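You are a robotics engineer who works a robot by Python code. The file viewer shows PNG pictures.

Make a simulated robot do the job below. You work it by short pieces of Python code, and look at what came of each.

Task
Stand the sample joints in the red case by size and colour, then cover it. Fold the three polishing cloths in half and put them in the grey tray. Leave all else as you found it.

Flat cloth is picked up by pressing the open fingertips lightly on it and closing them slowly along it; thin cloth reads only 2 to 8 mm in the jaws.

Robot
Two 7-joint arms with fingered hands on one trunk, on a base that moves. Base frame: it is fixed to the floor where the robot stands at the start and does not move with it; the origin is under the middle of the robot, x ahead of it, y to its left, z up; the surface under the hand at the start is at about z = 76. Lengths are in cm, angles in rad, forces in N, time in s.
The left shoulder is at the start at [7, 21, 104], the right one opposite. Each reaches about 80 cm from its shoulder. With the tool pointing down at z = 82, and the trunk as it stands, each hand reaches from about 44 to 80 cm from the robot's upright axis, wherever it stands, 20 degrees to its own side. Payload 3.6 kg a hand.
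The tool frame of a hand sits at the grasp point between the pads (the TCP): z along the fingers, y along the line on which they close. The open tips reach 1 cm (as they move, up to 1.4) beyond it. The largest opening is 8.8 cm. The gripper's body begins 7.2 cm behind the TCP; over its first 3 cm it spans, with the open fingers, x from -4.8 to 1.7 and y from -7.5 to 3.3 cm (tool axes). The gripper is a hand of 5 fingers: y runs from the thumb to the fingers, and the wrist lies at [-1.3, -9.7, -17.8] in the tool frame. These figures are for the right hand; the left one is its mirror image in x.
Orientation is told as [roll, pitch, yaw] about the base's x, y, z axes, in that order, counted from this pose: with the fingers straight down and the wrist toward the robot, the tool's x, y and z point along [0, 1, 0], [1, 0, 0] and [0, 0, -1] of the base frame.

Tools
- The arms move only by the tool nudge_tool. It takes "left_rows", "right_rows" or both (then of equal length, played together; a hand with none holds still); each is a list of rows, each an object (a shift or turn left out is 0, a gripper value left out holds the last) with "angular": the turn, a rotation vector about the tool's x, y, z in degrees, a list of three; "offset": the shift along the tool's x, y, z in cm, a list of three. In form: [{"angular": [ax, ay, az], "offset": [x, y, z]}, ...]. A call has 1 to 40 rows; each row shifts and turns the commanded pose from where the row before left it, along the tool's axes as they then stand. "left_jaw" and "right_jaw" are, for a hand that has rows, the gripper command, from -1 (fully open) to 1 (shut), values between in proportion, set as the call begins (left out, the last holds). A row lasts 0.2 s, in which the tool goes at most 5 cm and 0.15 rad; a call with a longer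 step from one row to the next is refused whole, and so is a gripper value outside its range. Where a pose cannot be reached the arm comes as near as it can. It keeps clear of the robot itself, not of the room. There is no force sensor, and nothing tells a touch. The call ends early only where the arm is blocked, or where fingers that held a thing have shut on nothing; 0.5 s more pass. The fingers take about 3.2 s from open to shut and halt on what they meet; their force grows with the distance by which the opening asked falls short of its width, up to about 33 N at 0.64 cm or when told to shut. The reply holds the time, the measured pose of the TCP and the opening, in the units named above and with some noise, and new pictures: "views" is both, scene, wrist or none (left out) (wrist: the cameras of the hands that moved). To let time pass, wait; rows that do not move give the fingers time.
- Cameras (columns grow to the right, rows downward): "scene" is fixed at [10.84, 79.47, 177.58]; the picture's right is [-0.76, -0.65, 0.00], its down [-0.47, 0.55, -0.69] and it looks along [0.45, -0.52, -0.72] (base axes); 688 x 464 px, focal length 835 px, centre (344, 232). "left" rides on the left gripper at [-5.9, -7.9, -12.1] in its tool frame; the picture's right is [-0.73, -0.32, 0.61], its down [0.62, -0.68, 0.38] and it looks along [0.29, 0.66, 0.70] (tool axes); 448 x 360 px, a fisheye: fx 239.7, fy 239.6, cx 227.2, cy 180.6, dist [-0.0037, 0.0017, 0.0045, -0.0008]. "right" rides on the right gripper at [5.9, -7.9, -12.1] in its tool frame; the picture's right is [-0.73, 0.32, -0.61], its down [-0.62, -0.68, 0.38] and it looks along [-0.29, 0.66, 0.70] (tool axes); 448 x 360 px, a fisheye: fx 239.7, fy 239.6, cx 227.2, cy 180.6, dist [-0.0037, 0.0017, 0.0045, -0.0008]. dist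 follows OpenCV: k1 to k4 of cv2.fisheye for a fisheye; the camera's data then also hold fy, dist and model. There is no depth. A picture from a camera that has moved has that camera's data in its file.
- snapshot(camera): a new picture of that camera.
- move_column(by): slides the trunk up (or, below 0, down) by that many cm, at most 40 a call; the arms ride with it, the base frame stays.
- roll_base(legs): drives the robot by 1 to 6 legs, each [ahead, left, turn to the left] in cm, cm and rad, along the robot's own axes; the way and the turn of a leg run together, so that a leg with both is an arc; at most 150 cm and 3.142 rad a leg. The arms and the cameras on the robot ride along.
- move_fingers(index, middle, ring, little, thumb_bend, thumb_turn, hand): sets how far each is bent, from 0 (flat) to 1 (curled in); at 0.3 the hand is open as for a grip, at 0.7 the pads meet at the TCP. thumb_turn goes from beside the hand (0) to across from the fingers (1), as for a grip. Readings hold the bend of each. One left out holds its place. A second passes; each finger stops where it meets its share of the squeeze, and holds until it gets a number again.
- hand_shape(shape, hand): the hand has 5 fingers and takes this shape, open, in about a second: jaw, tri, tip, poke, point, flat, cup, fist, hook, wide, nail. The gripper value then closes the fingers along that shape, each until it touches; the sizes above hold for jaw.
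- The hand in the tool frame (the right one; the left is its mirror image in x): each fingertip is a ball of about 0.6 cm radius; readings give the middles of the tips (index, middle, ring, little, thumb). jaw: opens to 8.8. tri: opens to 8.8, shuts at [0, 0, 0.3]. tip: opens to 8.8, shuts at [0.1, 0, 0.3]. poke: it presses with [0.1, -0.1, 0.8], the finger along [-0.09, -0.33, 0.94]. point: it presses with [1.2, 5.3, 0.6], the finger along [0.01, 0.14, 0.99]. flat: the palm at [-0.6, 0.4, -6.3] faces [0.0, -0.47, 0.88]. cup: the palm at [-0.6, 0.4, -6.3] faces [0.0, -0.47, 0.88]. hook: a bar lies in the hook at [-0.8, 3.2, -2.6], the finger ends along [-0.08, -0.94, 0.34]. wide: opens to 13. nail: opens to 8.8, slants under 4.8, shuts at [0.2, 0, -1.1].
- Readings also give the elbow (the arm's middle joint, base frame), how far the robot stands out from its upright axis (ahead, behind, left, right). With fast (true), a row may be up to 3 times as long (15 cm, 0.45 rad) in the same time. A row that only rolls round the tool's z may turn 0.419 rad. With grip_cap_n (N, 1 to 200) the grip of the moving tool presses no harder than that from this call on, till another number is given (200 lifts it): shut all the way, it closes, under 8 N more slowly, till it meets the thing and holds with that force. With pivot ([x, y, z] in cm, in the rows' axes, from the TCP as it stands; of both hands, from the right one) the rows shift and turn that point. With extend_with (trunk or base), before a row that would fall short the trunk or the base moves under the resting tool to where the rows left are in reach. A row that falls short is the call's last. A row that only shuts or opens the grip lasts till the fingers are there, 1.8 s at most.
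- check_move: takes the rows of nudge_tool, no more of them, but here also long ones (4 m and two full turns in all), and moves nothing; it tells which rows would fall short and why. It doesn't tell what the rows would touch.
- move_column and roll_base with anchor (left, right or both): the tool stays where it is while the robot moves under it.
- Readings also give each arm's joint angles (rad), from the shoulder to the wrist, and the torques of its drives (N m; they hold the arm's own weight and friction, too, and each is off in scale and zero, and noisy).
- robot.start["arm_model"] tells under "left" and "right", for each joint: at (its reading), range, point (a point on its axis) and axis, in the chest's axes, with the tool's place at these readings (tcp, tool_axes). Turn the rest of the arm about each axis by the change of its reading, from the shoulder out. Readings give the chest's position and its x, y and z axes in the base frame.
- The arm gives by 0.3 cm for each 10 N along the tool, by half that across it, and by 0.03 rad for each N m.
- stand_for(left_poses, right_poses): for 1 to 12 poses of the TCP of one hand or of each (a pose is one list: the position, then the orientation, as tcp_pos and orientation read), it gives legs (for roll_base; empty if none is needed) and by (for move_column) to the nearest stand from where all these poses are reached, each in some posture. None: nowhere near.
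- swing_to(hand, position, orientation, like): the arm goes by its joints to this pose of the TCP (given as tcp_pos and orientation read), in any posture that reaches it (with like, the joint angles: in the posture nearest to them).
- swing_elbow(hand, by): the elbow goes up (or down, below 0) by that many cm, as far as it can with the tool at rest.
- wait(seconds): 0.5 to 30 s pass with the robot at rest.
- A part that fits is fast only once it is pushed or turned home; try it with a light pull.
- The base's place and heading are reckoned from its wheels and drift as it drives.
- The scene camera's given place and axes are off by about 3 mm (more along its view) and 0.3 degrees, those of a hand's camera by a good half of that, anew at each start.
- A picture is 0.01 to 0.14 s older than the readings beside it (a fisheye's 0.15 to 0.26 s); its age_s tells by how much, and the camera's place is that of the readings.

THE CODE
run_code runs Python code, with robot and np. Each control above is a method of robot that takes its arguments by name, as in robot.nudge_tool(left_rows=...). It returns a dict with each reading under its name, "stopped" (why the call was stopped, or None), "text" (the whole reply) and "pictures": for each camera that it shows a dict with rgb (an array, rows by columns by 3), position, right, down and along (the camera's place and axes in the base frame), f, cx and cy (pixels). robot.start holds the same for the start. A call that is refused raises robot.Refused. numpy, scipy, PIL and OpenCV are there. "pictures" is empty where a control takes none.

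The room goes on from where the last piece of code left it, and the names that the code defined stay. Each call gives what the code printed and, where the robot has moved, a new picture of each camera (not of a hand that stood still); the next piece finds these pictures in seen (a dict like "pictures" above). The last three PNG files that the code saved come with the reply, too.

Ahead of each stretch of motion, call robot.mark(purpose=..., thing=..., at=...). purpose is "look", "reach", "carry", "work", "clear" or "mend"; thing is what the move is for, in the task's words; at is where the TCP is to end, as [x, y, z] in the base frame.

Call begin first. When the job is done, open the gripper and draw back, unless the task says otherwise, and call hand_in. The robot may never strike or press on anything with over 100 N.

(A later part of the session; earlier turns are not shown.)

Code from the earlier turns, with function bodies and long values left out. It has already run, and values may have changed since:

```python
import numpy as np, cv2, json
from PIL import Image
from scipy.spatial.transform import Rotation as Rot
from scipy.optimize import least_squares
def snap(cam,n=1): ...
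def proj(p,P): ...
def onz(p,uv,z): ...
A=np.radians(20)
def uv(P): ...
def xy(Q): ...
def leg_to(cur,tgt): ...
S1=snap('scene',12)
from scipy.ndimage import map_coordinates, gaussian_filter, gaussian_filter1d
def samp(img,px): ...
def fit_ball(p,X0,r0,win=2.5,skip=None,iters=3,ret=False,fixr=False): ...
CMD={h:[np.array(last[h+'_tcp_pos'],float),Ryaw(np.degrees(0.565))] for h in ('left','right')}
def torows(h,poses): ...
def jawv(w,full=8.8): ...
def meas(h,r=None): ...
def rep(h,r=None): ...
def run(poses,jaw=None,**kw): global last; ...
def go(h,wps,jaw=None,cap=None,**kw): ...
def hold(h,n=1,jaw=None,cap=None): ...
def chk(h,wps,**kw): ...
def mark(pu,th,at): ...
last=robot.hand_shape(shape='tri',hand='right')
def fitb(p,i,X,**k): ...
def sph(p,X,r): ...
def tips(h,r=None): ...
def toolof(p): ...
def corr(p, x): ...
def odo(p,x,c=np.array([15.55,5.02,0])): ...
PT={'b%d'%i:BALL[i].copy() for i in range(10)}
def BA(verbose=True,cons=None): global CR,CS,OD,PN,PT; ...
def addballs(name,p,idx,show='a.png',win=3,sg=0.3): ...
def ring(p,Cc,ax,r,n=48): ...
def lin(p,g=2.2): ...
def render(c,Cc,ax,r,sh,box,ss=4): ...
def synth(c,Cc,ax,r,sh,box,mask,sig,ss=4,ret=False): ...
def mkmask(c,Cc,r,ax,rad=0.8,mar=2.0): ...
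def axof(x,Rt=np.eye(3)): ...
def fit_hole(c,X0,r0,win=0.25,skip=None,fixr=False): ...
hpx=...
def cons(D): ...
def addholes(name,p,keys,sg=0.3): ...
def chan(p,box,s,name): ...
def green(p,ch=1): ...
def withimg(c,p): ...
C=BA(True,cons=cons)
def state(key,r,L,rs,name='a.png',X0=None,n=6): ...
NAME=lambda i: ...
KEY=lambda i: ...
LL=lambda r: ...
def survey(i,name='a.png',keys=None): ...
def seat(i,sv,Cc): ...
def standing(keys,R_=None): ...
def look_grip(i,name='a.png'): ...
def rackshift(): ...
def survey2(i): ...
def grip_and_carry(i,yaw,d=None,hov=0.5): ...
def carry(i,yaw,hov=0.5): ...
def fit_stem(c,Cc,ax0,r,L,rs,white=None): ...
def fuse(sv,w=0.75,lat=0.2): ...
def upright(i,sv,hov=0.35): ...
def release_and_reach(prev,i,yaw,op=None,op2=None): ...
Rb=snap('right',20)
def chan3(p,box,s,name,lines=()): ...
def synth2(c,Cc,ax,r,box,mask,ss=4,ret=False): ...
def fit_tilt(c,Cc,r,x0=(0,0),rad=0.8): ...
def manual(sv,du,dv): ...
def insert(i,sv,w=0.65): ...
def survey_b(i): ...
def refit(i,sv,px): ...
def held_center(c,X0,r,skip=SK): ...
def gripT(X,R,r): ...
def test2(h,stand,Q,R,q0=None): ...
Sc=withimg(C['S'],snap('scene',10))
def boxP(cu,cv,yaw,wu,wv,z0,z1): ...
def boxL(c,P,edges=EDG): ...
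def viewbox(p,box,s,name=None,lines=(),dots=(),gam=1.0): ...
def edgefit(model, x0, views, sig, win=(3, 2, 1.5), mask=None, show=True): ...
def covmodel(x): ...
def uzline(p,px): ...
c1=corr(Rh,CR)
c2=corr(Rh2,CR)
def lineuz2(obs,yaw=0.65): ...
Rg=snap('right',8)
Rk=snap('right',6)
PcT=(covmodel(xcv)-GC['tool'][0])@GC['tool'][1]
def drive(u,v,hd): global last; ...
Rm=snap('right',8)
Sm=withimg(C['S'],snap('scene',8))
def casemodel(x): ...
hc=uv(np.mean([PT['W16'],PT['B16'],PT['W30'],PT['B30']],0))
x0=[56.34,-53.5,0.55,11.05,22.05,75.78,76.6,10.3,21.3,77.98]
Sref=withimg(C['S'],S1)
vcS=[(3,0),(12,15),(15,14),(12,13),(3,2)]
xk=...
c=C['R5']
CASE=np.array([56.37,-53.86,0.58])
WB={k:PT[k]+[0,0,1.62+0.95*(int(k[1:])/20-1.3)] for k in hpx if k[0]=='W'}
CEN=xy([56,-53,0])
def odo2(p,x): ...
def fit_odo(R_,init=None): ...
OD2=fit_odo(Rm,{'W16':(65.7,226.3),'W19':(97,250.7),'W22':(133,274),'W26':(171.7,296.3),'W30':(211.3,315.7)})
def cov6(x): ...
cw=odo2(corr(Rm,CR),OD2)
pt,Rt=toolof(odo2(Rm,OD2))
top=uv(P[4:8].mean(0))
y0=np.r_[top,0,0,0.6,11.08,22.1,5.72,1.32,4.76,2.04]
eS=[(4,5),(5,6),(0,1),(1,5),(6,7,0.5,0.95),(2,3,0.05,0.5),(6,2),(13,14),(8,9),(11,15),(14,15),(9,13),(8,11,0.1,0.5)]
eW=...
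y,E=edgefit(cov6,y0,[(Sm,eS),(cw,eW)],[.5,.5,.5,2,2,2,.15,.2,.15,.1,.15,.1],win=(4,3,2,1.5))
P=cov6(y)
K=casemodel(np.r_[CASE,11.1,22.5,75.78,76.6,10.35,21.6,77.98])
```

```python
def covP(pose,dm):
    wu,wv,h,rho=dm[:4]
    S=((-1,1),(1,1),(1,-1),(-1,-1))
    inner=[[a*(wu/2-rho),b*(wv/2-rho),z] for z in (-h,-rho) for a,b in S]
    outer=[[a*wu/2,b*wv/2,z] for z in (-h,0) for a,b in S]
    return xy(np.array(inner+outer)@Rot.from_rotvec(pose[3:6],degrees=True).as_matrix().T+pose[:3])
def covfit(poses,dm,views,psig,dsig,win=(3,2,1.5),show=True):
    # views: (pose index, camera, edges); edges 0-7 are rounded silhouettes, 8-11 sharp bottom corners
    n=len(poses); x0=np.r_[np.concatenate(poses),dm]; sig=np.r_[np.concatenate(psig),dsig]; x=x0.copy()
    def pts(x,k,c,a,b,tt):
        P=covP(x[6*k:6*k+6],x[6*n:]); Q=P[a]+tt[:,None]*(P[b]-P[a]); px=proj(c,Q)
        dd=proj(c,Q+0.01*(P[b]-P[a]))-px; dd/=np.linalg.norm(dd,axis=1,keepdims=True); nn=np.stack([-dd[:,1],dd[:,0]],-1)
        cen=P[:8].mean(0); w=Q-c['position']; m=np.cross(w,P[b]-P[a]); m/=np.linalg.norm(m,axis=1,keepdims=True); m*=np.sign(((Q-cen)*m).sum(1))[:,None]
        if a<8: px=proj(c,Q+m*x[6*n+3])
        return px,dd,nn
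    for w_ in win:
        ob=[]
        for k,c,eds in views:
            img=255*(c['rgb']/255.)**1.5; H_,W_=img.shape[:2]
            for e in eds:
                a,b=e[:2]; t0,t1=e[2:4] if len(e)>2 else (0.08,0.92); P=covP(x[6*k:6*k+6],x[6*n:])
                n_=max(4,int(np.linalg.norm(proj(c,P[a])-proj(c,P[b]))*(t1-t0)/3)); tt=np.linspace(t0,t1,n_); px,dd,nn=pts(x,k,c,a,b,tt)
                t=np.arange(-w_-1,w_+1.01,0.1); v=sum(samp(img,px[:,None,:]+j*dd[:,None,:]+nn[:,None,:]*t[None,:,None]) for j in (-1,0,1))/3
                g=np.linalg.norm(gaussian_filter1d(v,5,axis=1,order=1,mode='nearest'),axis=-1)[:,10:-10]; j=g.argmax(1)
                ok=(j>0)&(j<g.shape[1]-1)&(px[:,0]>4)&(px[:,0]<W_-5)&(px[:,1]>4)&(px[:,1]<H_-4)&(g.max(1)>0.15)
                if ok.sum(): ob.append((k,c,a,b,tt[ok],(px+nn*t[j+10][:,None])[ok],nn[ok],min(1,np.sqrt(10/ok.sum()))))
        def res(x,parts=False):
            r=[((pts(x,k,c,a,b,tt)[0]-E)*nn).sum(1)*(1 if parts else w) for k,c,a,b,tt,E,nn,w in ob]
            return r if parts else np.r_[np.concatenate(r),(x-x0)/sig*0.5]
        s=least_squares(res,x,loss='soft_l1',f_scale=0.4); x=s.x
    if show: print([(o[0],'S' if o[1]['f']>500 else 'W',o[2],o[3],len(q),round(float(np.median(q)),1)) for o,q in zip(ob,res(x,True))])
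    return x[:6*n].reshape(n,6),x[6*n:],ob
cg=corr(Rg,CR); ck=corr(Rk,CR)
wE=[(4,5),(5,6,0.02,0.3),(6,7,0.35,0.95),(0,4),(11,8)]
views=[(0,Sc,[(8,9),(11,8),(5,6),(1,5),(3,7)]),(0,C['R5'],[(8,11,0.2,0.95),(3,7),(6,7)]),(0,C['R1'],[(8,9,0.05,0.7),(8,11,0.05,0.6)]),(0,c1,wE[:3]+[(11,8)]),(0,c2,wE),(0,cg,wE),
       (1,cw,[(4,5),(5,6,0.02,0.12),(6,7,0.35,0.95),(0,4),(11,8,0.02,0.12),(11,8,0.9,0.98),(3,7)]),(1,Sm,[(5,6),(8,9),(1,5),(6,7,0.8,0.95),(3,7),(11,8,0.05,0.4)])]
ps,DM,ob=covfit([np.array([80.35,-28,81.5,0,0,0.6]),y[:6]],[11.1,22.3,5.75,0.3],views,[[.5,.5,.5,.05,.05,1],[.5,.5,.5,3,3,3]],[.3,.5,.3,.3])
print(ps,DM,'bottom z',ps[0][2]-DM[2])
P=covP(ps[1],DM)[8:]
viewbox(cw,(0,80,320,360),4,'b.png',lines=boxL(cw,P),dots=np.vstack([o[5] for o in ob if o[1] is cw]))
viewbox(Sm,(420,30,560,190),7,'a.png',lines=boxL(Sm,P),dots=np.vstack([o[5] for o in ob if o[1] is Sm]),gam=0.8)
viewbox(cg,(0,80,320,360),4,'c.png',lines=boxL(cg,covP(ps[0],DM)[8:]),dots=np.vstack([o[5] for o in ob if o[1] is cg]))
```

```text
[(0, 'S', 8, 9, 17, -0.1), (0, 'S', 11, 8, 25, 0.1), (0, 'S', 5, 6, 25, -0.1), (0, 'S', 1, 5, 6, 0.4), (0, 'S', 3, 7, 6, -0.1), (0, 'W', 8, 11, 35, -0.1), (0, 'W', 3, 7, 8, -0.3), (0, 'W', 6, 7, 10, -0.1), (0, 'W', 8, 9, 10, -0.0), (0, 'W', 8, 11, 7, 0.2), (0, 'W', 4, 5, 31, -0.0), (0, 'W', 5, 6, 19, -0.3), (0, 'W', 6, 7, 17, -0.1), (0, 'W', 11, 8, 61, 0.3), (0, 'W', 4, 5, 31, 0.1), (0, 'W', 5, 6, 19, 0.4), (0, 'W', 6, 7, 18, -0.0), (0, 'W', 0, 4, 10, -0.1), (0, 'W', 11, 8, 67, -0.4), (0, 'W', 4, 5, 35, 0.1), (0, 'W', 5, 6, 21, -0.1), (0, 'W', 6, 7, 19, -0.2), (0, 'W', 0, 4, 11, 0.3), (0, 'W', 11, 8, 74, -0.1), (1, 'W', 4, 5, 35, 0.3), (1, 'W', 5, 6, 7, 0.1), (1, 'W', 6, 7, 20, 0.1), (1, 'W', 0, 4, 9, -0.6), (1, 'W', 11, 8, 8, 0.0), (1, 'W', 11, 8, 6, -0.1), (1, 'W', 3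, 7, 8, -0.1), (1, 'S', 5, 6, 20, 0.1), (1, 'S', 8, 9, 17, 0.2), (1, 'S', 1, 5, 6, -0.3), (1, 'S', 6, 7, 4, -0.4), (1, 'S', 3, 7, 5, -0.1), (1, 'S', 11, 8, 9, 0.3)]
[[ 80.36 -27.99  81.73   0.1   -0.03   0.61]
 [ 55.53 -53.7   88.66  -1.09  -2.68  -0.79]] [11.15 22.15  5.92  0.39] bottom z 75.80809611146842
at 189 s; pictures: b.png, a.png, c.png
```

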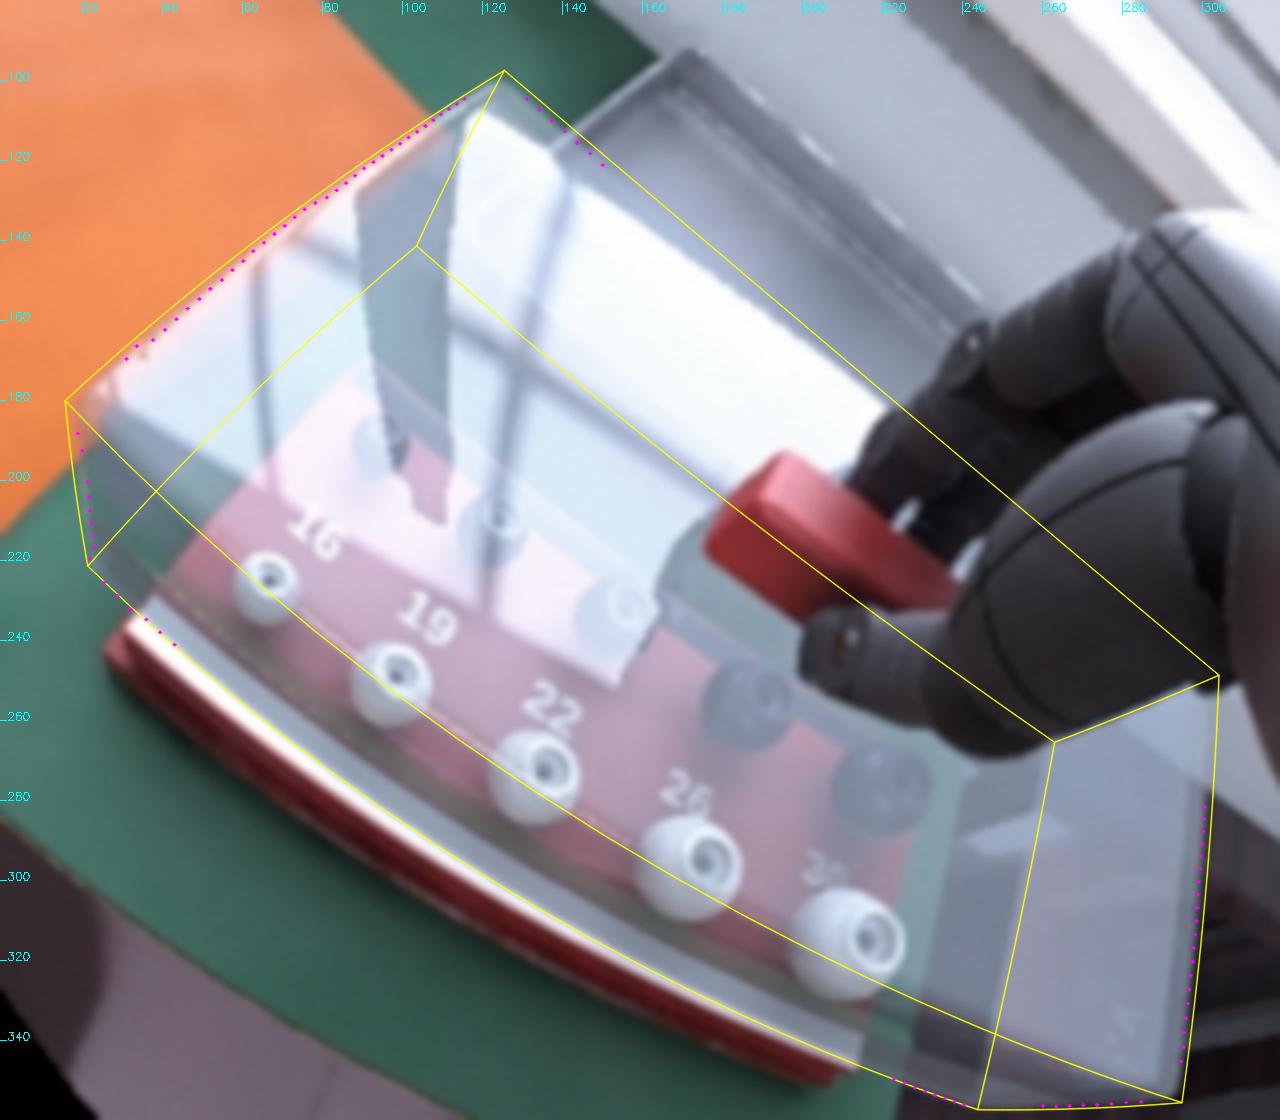

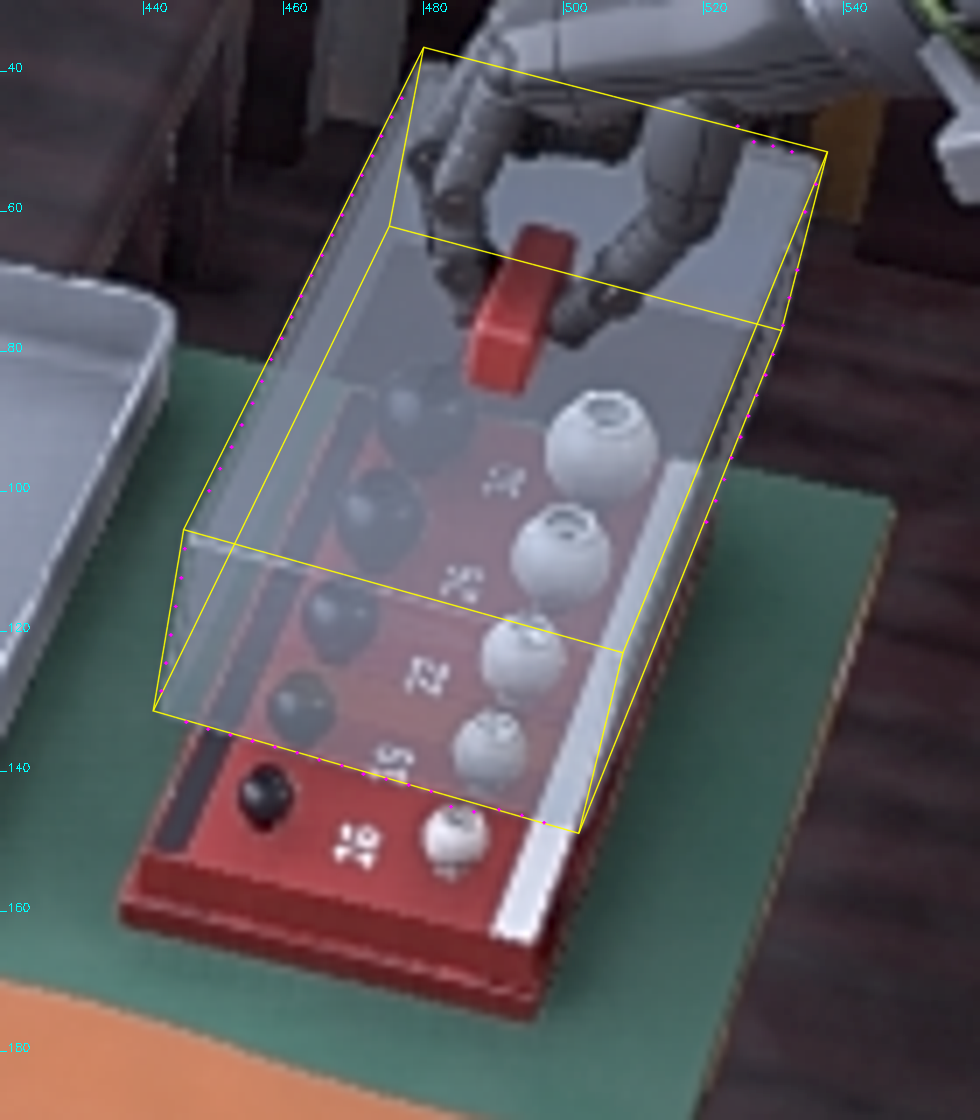

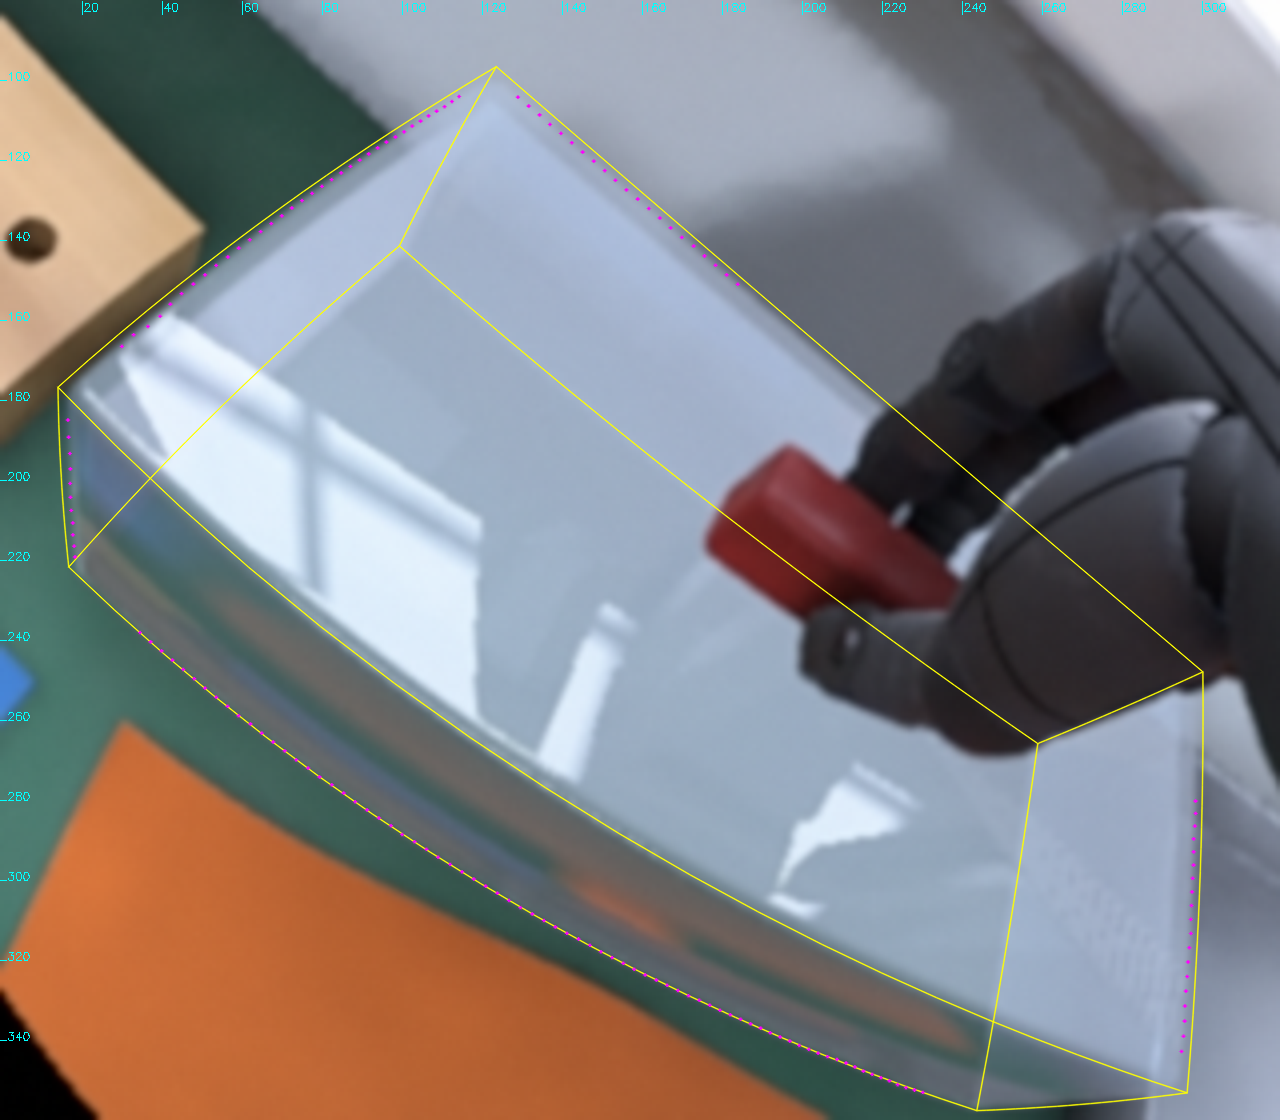

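```python
RA=Rot.from_euler('z',A).as_matrix()
def cover_goal(pose,zbot,du=0,dv=0):
    Q=RA@Rot.from_euler('z',CASE[2],degrees=True).as_matrix()@Rot.from_rotvec(pose[3:6],degrees=True).as_matrix().T@RA.T
    p0,R0_=CMD['right']; top=xy(pose[:3]); goal=xy([CASE[0]+du,CASE[1]+dv,zbot+DM[2]])
    return goal+Q@(p0-top),Q@R0_,np.r_[uv(goal),0,0,CASE[2]]
T,Rn,pose=cover_goal(ps[1],78.5)
go('right',[(T+[0,0,2.8],Rn,1.0),(T,Rn)],acc=0.7,vmax=1.8,vend=0.6)
def cover_look(pose,eW=None,eS=None):
    R_=snap('right',8); S_=withimg(C['S'],snap('scene',8))
    cw=odo2(corr(R_,CR),OD2); init={k:proj(cw,X) for k,X in WB.items()}
    o=fit_odo(R_,init); cw=odo2(corr(R_,CR),o)
    eW=eW or [(4,5),(5,6,0.02,0.3),(6,7,0.35,0.95),(0,4),(11,8,0.02,0.98),(3,7)]; eS=eS or [(5,6),(8,9),(1,5),(6,7,0.8,0.95),(3,7),(11,8,0.05,0.4)]
    p_,d_,ob=covfit([pose],DM,[(0,cw,eW),(0,S_,eS)],[[.5,.5,.5,2,2,2]],[.001]*4,win=(2.5,2,1.5)); p_=p_[0]
    P=covP(p_,DM)[8:]; print('cover',p_,'bottom centre - case',uv(P[:4].mean(0))-[CASE[0],CASE[1],0],'bottom z',P[:4,2])
    K=casemodel(np.r_[CASE,11.1,22.5,75.78,76.6,10.35,21.6,77.98]); KL=lambda c:[(L,(0,255,0)) for L in boxL(c,K[8:],[(4,5),(5,6),(6,7),(7,4)])]
    a=viewbox(cw,(0,80,320,360),3,lines=boxL(cw,P)+KL(cw),dots=np.vstack([o[5] for o in ob if o[1] is cw])); b=viewbox(cw,(0,80,320,360),3)
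    Image.fromarray(np.hstack([a,b])).save('b.png')
    a=viewbox(S_,(425,50,550,185),7,lines=boxL(S_,P)+KL(S_),dots=np.vstack([o[5] for o in ob if o[1] is S_]),gam=0.8); b=viewbox(S_,(425,50,550,185),7,gam=0.8)
    Image.fromarray(np.hstack([a,b])).save('a.png')
    return p_,cw,S_
pose,cw,S_=cover_look(pose)
```

```text
right t 190.1 stop None uv [ 56.22 -53.82  85.84] err [-0.21  0.09  0.08] rot err [ 0.02 -0.17  0.05] w 1.05 chest z 104.01
   tips [[0.66, 1.07, 0.42], [-0.66, 1.15, 0.38], [-2.06, -0.4, -5.45], [-3.1, -0.45, -5.86], [0.01, -1.35, 0.14]] q [1.438, 1.59, -1.524, 2.393, -2.274, 0.972, -2.135] tau [3.84, 1.67, 6.57, -0.58, -0.57, -0.52, 0.03]
W16 53 [0.06 0.16 0.  ]; W19 61 [0.02 0.11 0.  ]; W22 56 [0.07 0.1  0.  ]; W26 60 [0.   0.05 0.  ]; W30 58 [0.1  0.02 0.  ]; 
odo [-0.05 -0.11  0.  ] -0.09662588629214633 [ 0.37  0.75  0.22 -0.09 -0.14  0.2  -0.28 -0.81 -0.76  0.05]
[(0, 'W', 4, 5, 34, 0.0), (0, 'W', 5, 6, 21, 0.4), (0, 'W', 6, 7, 19, -0.0), (0, 'W', 0, 4, 7, -0.5), (0, 'W', 11, 8, 83, 0.4), (0, 'W', 3, 7, 13, -0.4), (0, 'S', 5, 6, 20, 0.4), (0, 'S', 8, 9, 16, 0.7), (0, 'S', 1, 5, 6, 0.0), (0, 'S', 6, 7, 4, -0.7), (0, 'S', 3, 7, 5, 0.3), (0, 'S', 11, 8, 7, -0.2)]
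cover [ 56.29 -53.9   84.4   -0.54   0.19   2.21] bottom centre - case [-0.1  -0.1  78.47] bottom z [78.39 78.35 78.56 78.6 ]
at 190 s; pictures: scene, right, b.png, a.png
```

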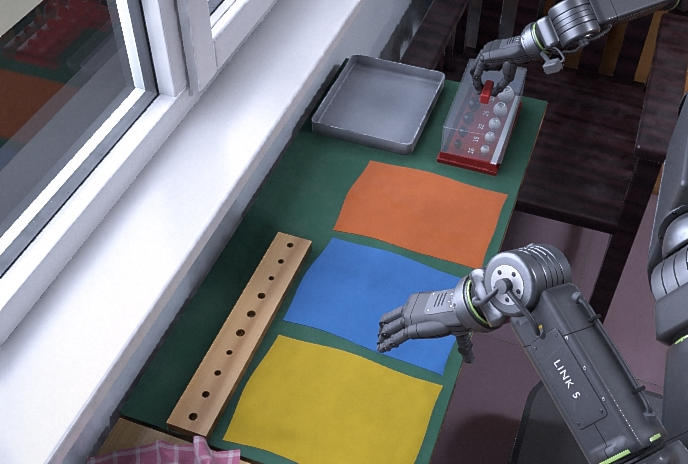

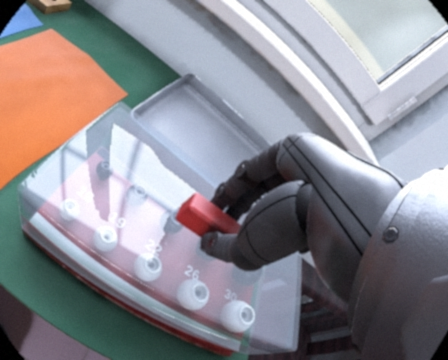

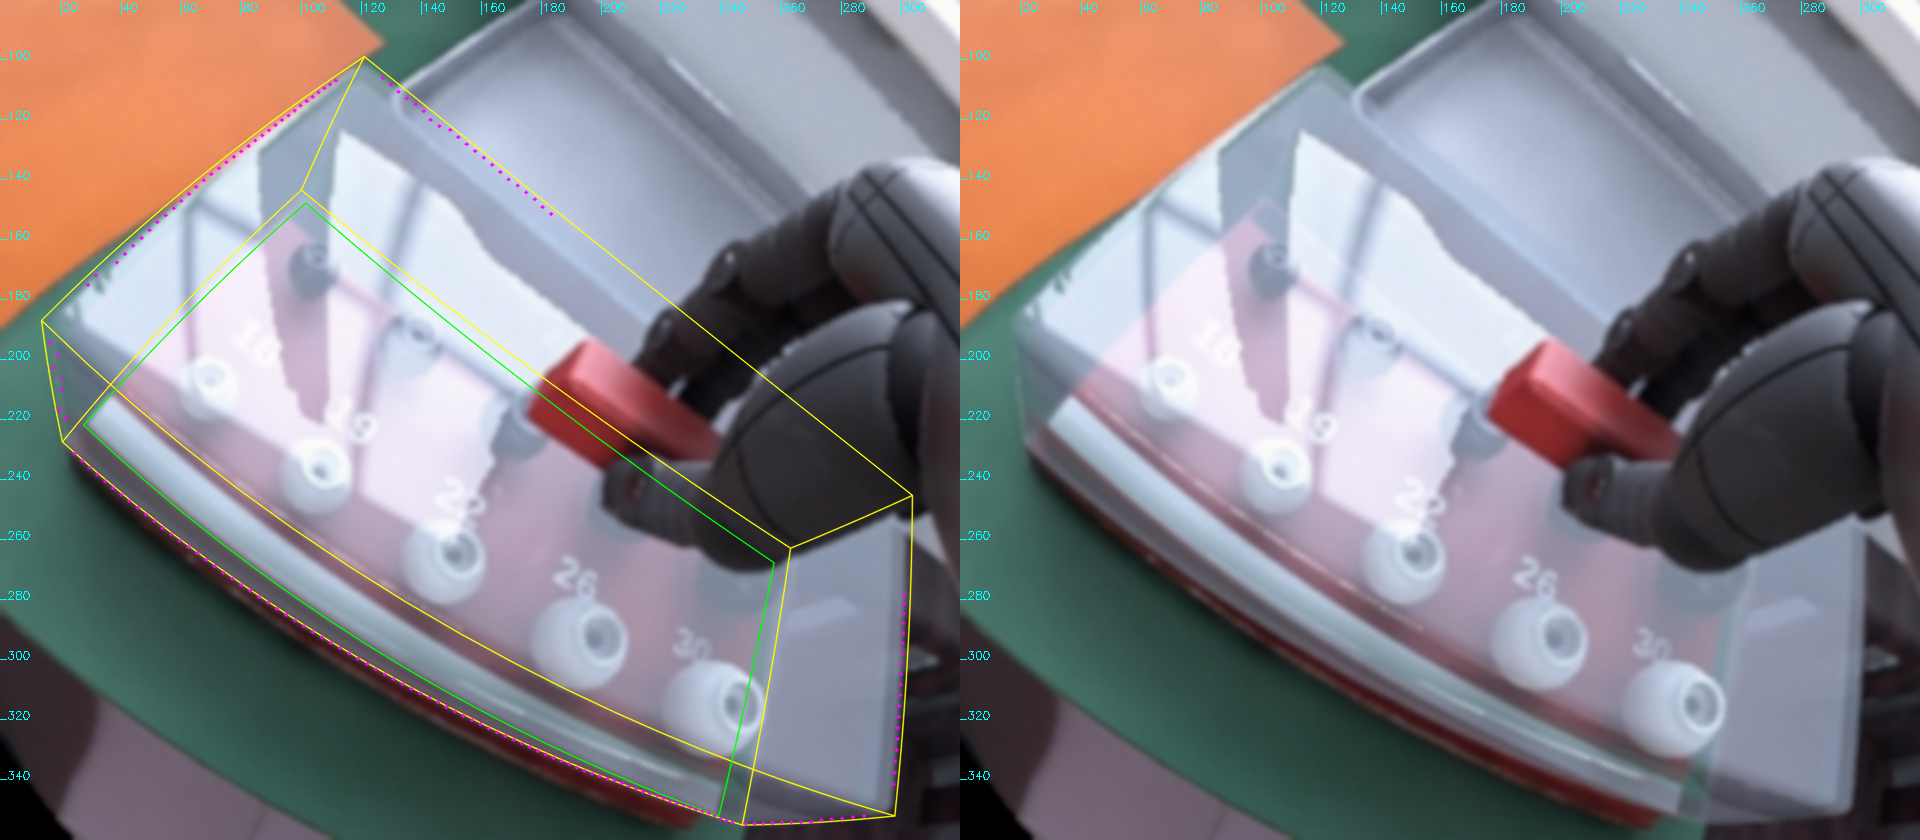

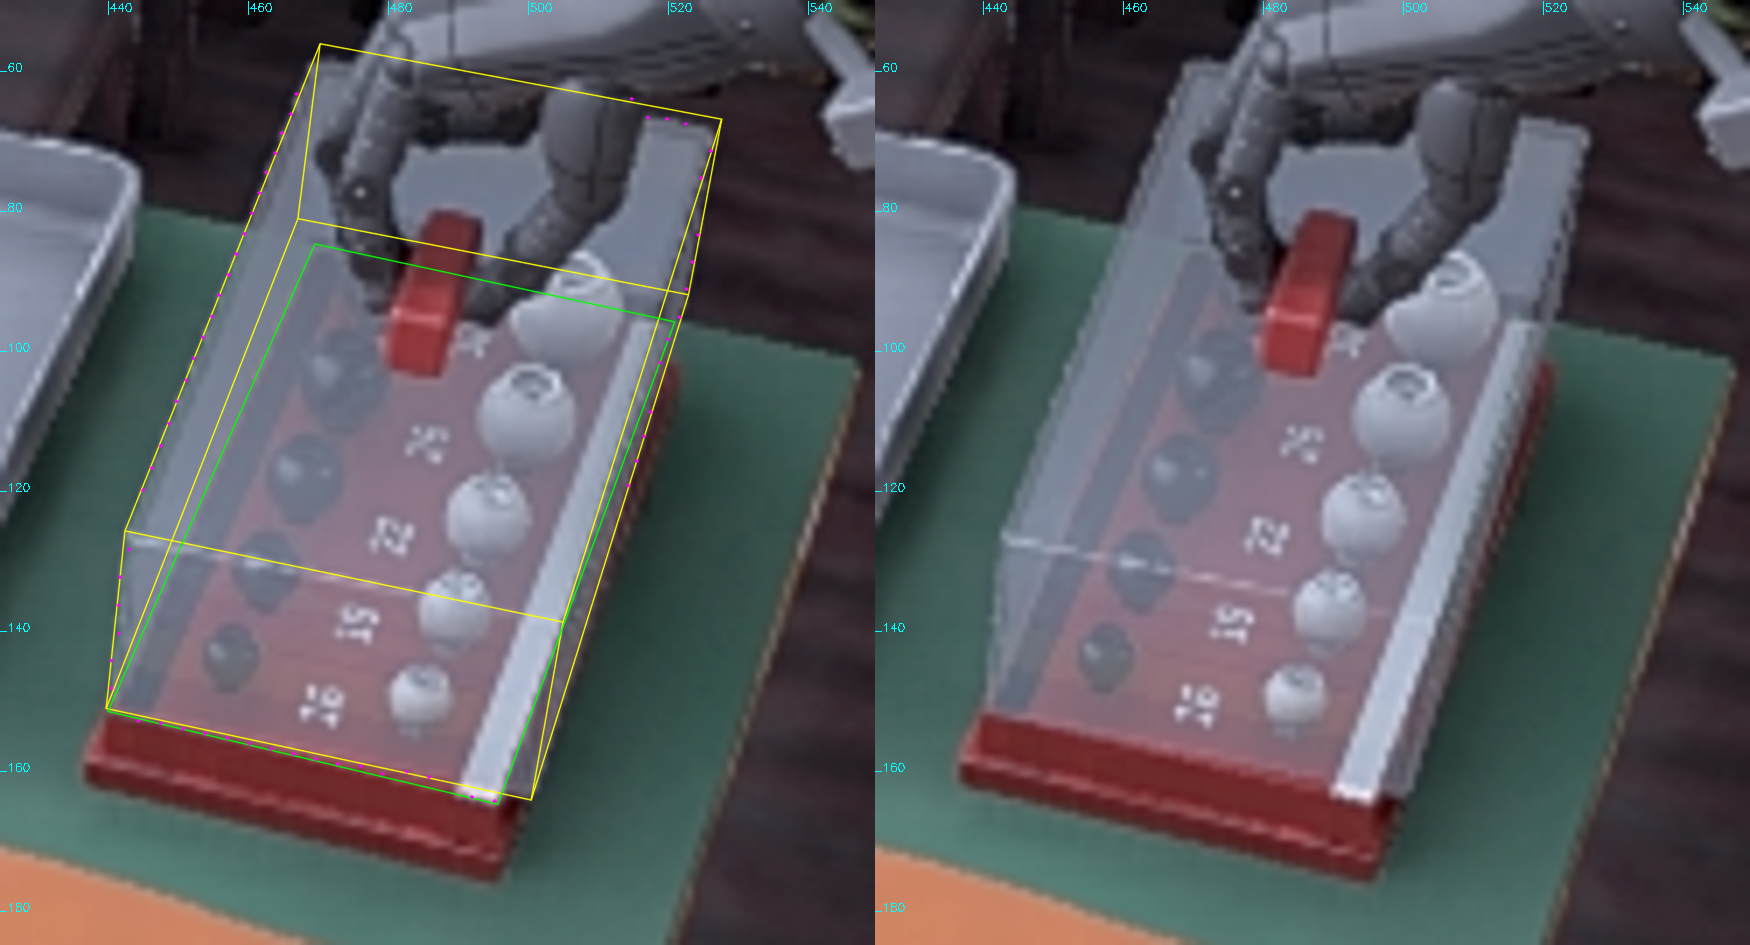

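```python
T,Rn,pose=cover_goal(pose,78.2)
go('right',[(T,Rn)],acc=0.25,vmax=0.6)
pose,cw,S_=cover_look(pose)
```

```text
right t 191.1 stop None uv [ 56.32 -53.79  85.6 ] err [-0.19  0.09  0.11] rot err [-0.22  0.07  0.14] w 1.05 chest z 104.01
   tips [[0.66, 1.07, 0.42], [-0.66, 1.15, 0.38], [-2.06, -0.4, -5.45], [-3.1, -0.45, -5.86], [0.01, -1.35, 0.14]] q [1.431, 1.581, -1.525, 2.393, -2.297, 0.988, -2.093] tau [4.4, 0.02, 6.7, -0.41, -0.5, -0.47, -0.02]
W16 50 [0.04 0.13 0.  ]; W19 59 [-0.03  0.08  0.  ]; W22 59 [0.02 0.07 0.  ]; W26 58 [-0.06  0.01  0.  ]; W30 56 [-0.01 -0.04  0.  ]; 
odo [ 0.02 -0.06  0.  ] 0.21346120729333873 [ 0.41  0.76  0.31 -0.16 -0.14  0.41 -0.47 -0.68 -0.94  0.  ]
[(0, 'W', 4, 5, 35, 0.0), (0, 'W', 5, 6, 20, 0.3), (0, 'W', 6, 7, 19, 0.0), (0, 'W', 0, 4, 10, -0.5), (0, 'W', 11, 8, 80, 0.2), (0, 'W', 3, 7, 13, 0.0), (0, 'S', 5, 6, 20, 0.1), (0, 'S', 8, 9, 17, 0.4), (0, 'S', 1, 5, 6, -0.0), (0, 'S', 6, 7, 3, -0.2), (0, 'S', 3, 7, 5, -0.0), (0, 'S', 11, 8, 5, 0.3)]
cover [ 56.44 -53.85  84.16   0.29   0.43   1.01] bottom centre - case [ 0.02  0.04 78.24] bottom z [78.34 78.25 78.14 78.22]
at 191 s; pictures: scene, b.png, a.png
```

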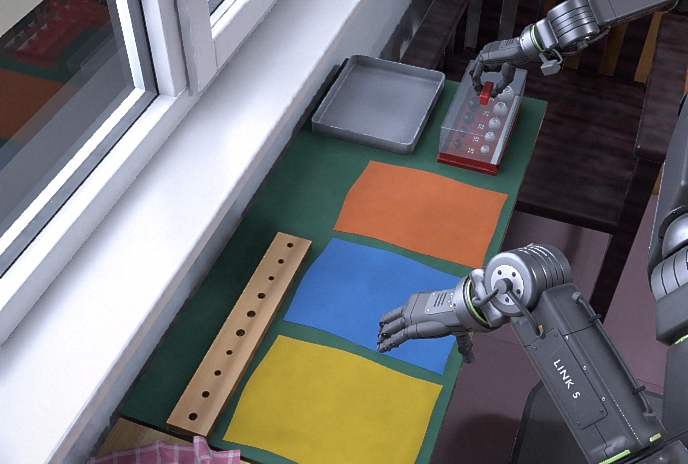

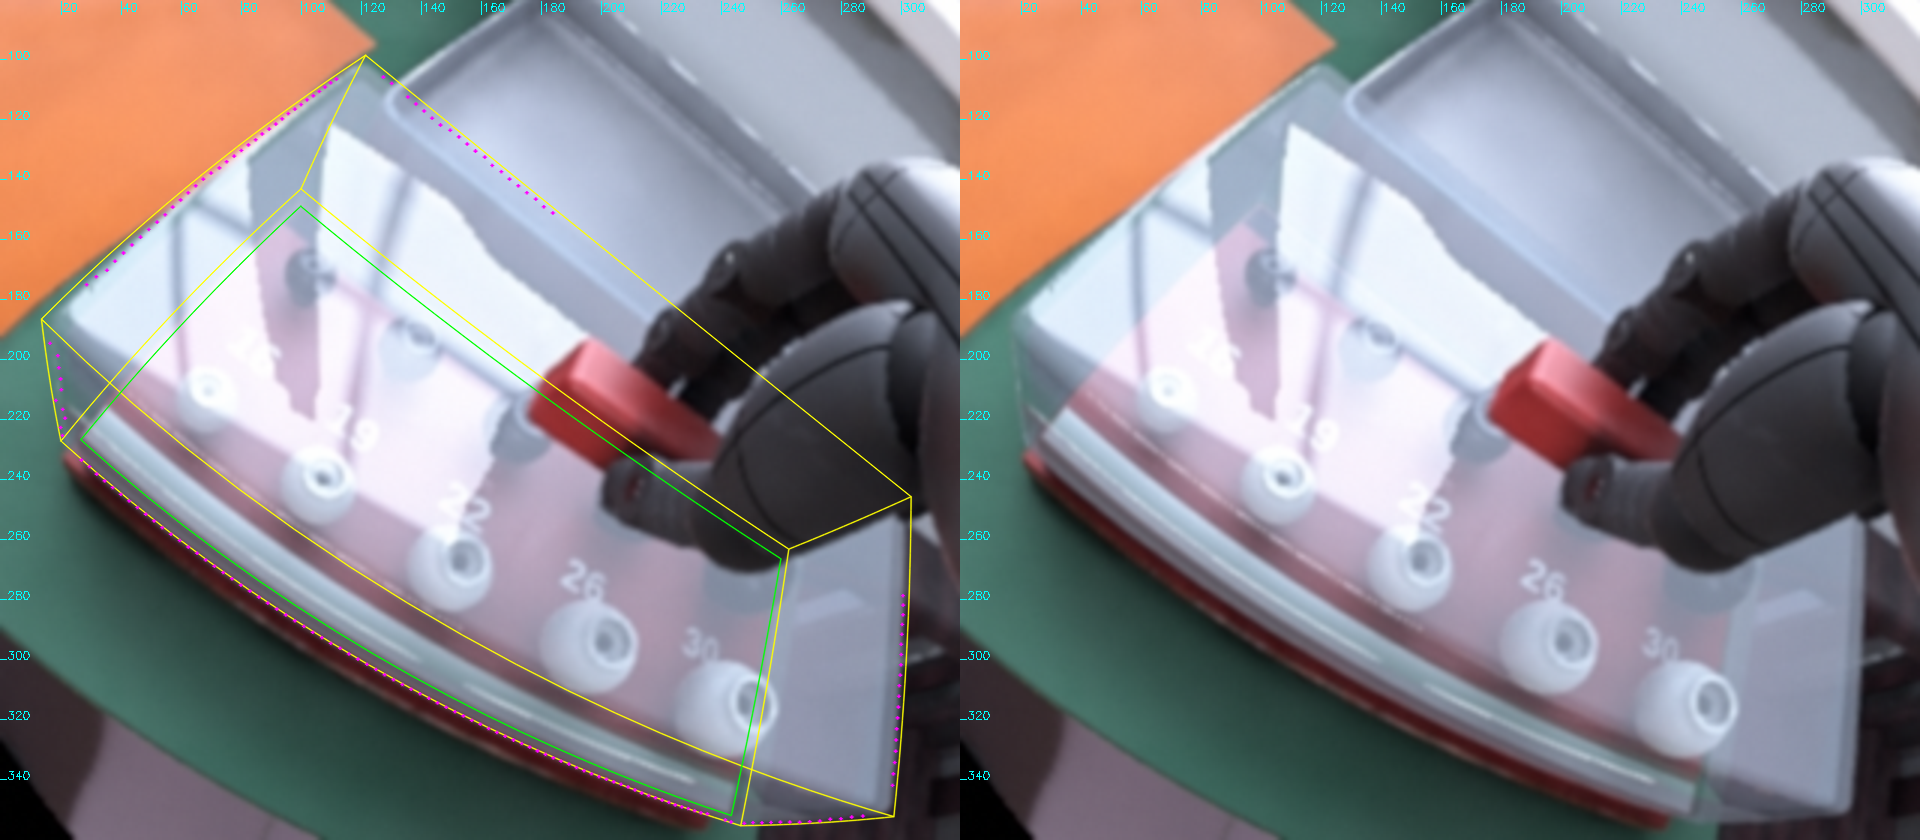

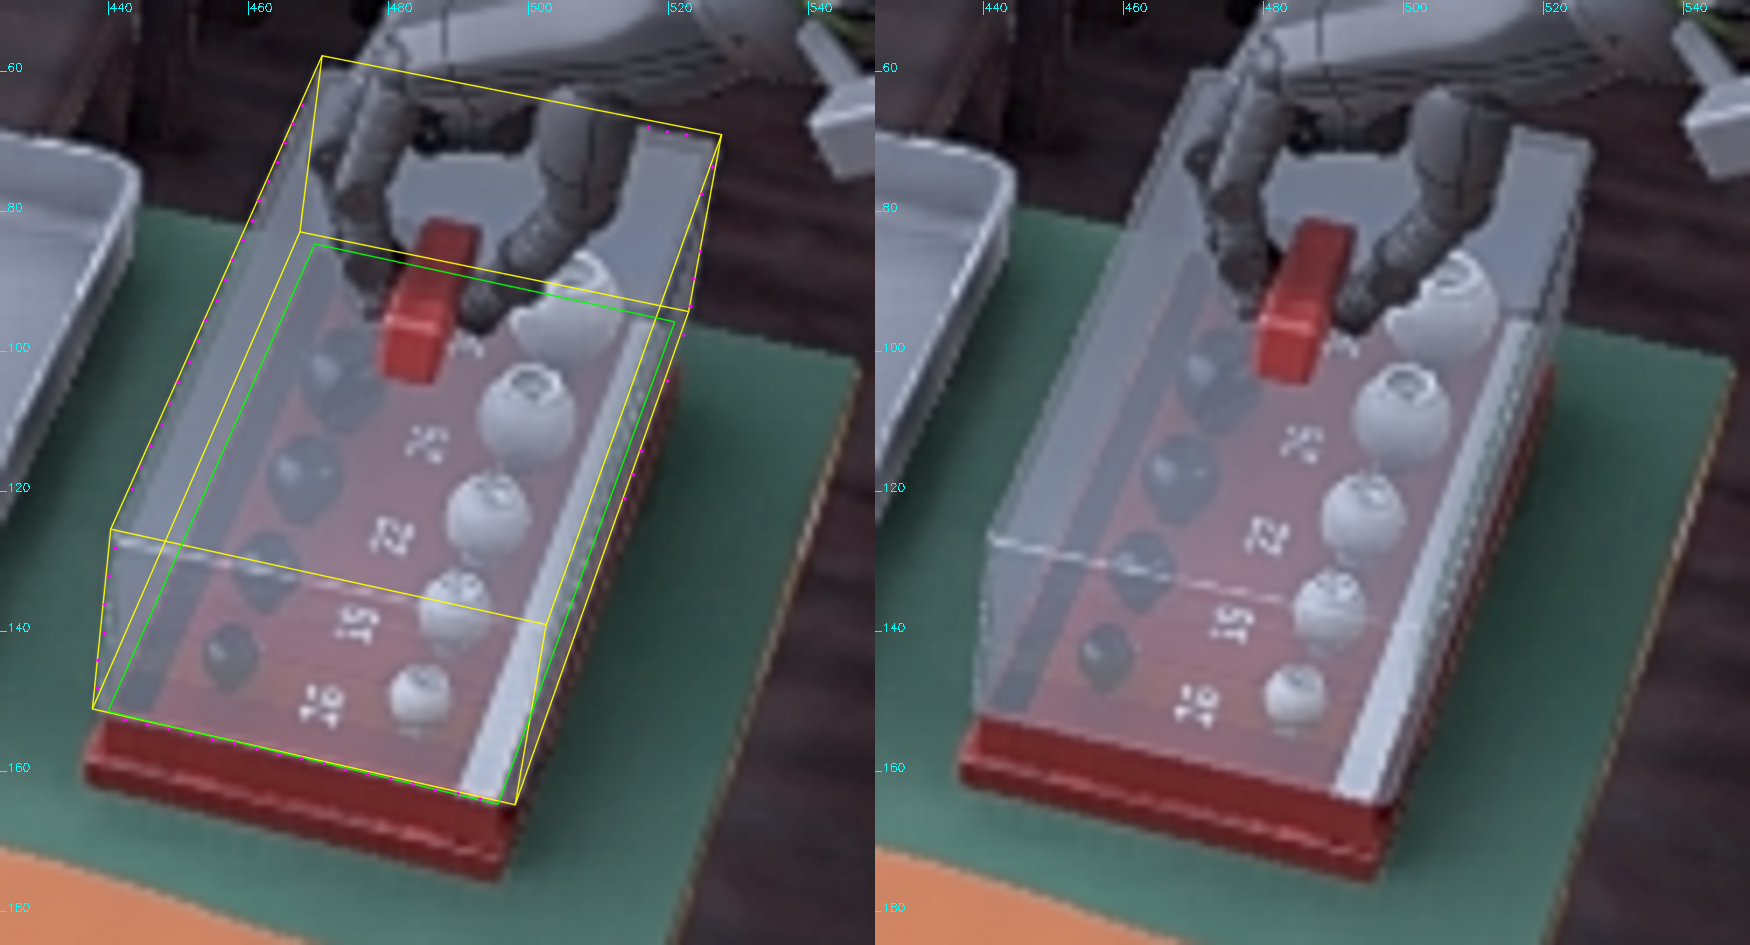

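```python
mark('work','cover of the red case',xy([56.3,-53.8,83.9]))
half=pose.copy(); half[3:5]*=0.5; half[5]=CASE[2]+(pose[5]-CASE[2])*0.7
T,Rn,pose=cover_goal(half,77.6)
go('right',[(T+[0,0,0.5],Rn,0.1),(T,Rn)],acc=0.15,vmax=0.25)
pose,cw,S_=cover_look(pose)
```

```text
right t 192.4 stop None uv [ 56.26 -53.78  84.94] err [-0.18  0.11  0.09] rot err [0.19 0.02 0.47] w 0.98 chest z 104.01
   tips [[0.79, 0.99, 0.38], [-0.66, 1.15, 0.38], [-2.06, -0.4, -5.45], [-3.1, -0.45, -5.86], [0.01, -1.35, 0.14]] q [1.414, 1.585, -1.539, 2.396, -2.334, 0.965, -2.072] tau [3.47, 0.64, 6.19, 0.02, -0.67, -0.41, 0.07]
W16 45 [0.01 0.26 0.  ]; W19 54 [-0.03  0.18  0.  ]; W22 54 [0.02 0.16 0.  ]; W26 59 [-0.04  0.12  0.  ]; W30 55 [0.03 0.09 0.  ]; 
odo [ 0.01 -0.17  0.  ] -0.05056454351332494 [ 0.72  0.97  0.26 -0.11 -0.29  0.26 -0.36 -0.68 -0.7   0.02]
[(0, 'W', 4, 5, 35, 0.1), (0, 'W', 5, 6, 21, 0.3), (0, 'W', 6, 7, 19, 0.1), (0, 'W', 0, 4, 9, -0.8), (0, 'W', 11, 8, 82, 0.2), (0, 'W', 3, 7, 13, -0.2), (0, 'S', 5, 6, 19, 0.3), (0, 'S', 8, 9, 17, 0.5), (0, 'S', 1, 5, 6, -0.0), (0, 'S', 6, 7, 4, -0.7), (0, 'S', 3, 7, 6, 0.4), (0, 'S', 11, 8, 8, 0.1)]
cover [ 56.37 -53.87  83.48   1.4    0.09  -0.16] bottom centre - case [-0.01  0.13 77.56] bottom z [77.84 77.82 77.28 77.3 ]
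at 192 s; pictures: scene, right, b.png, a.png
```

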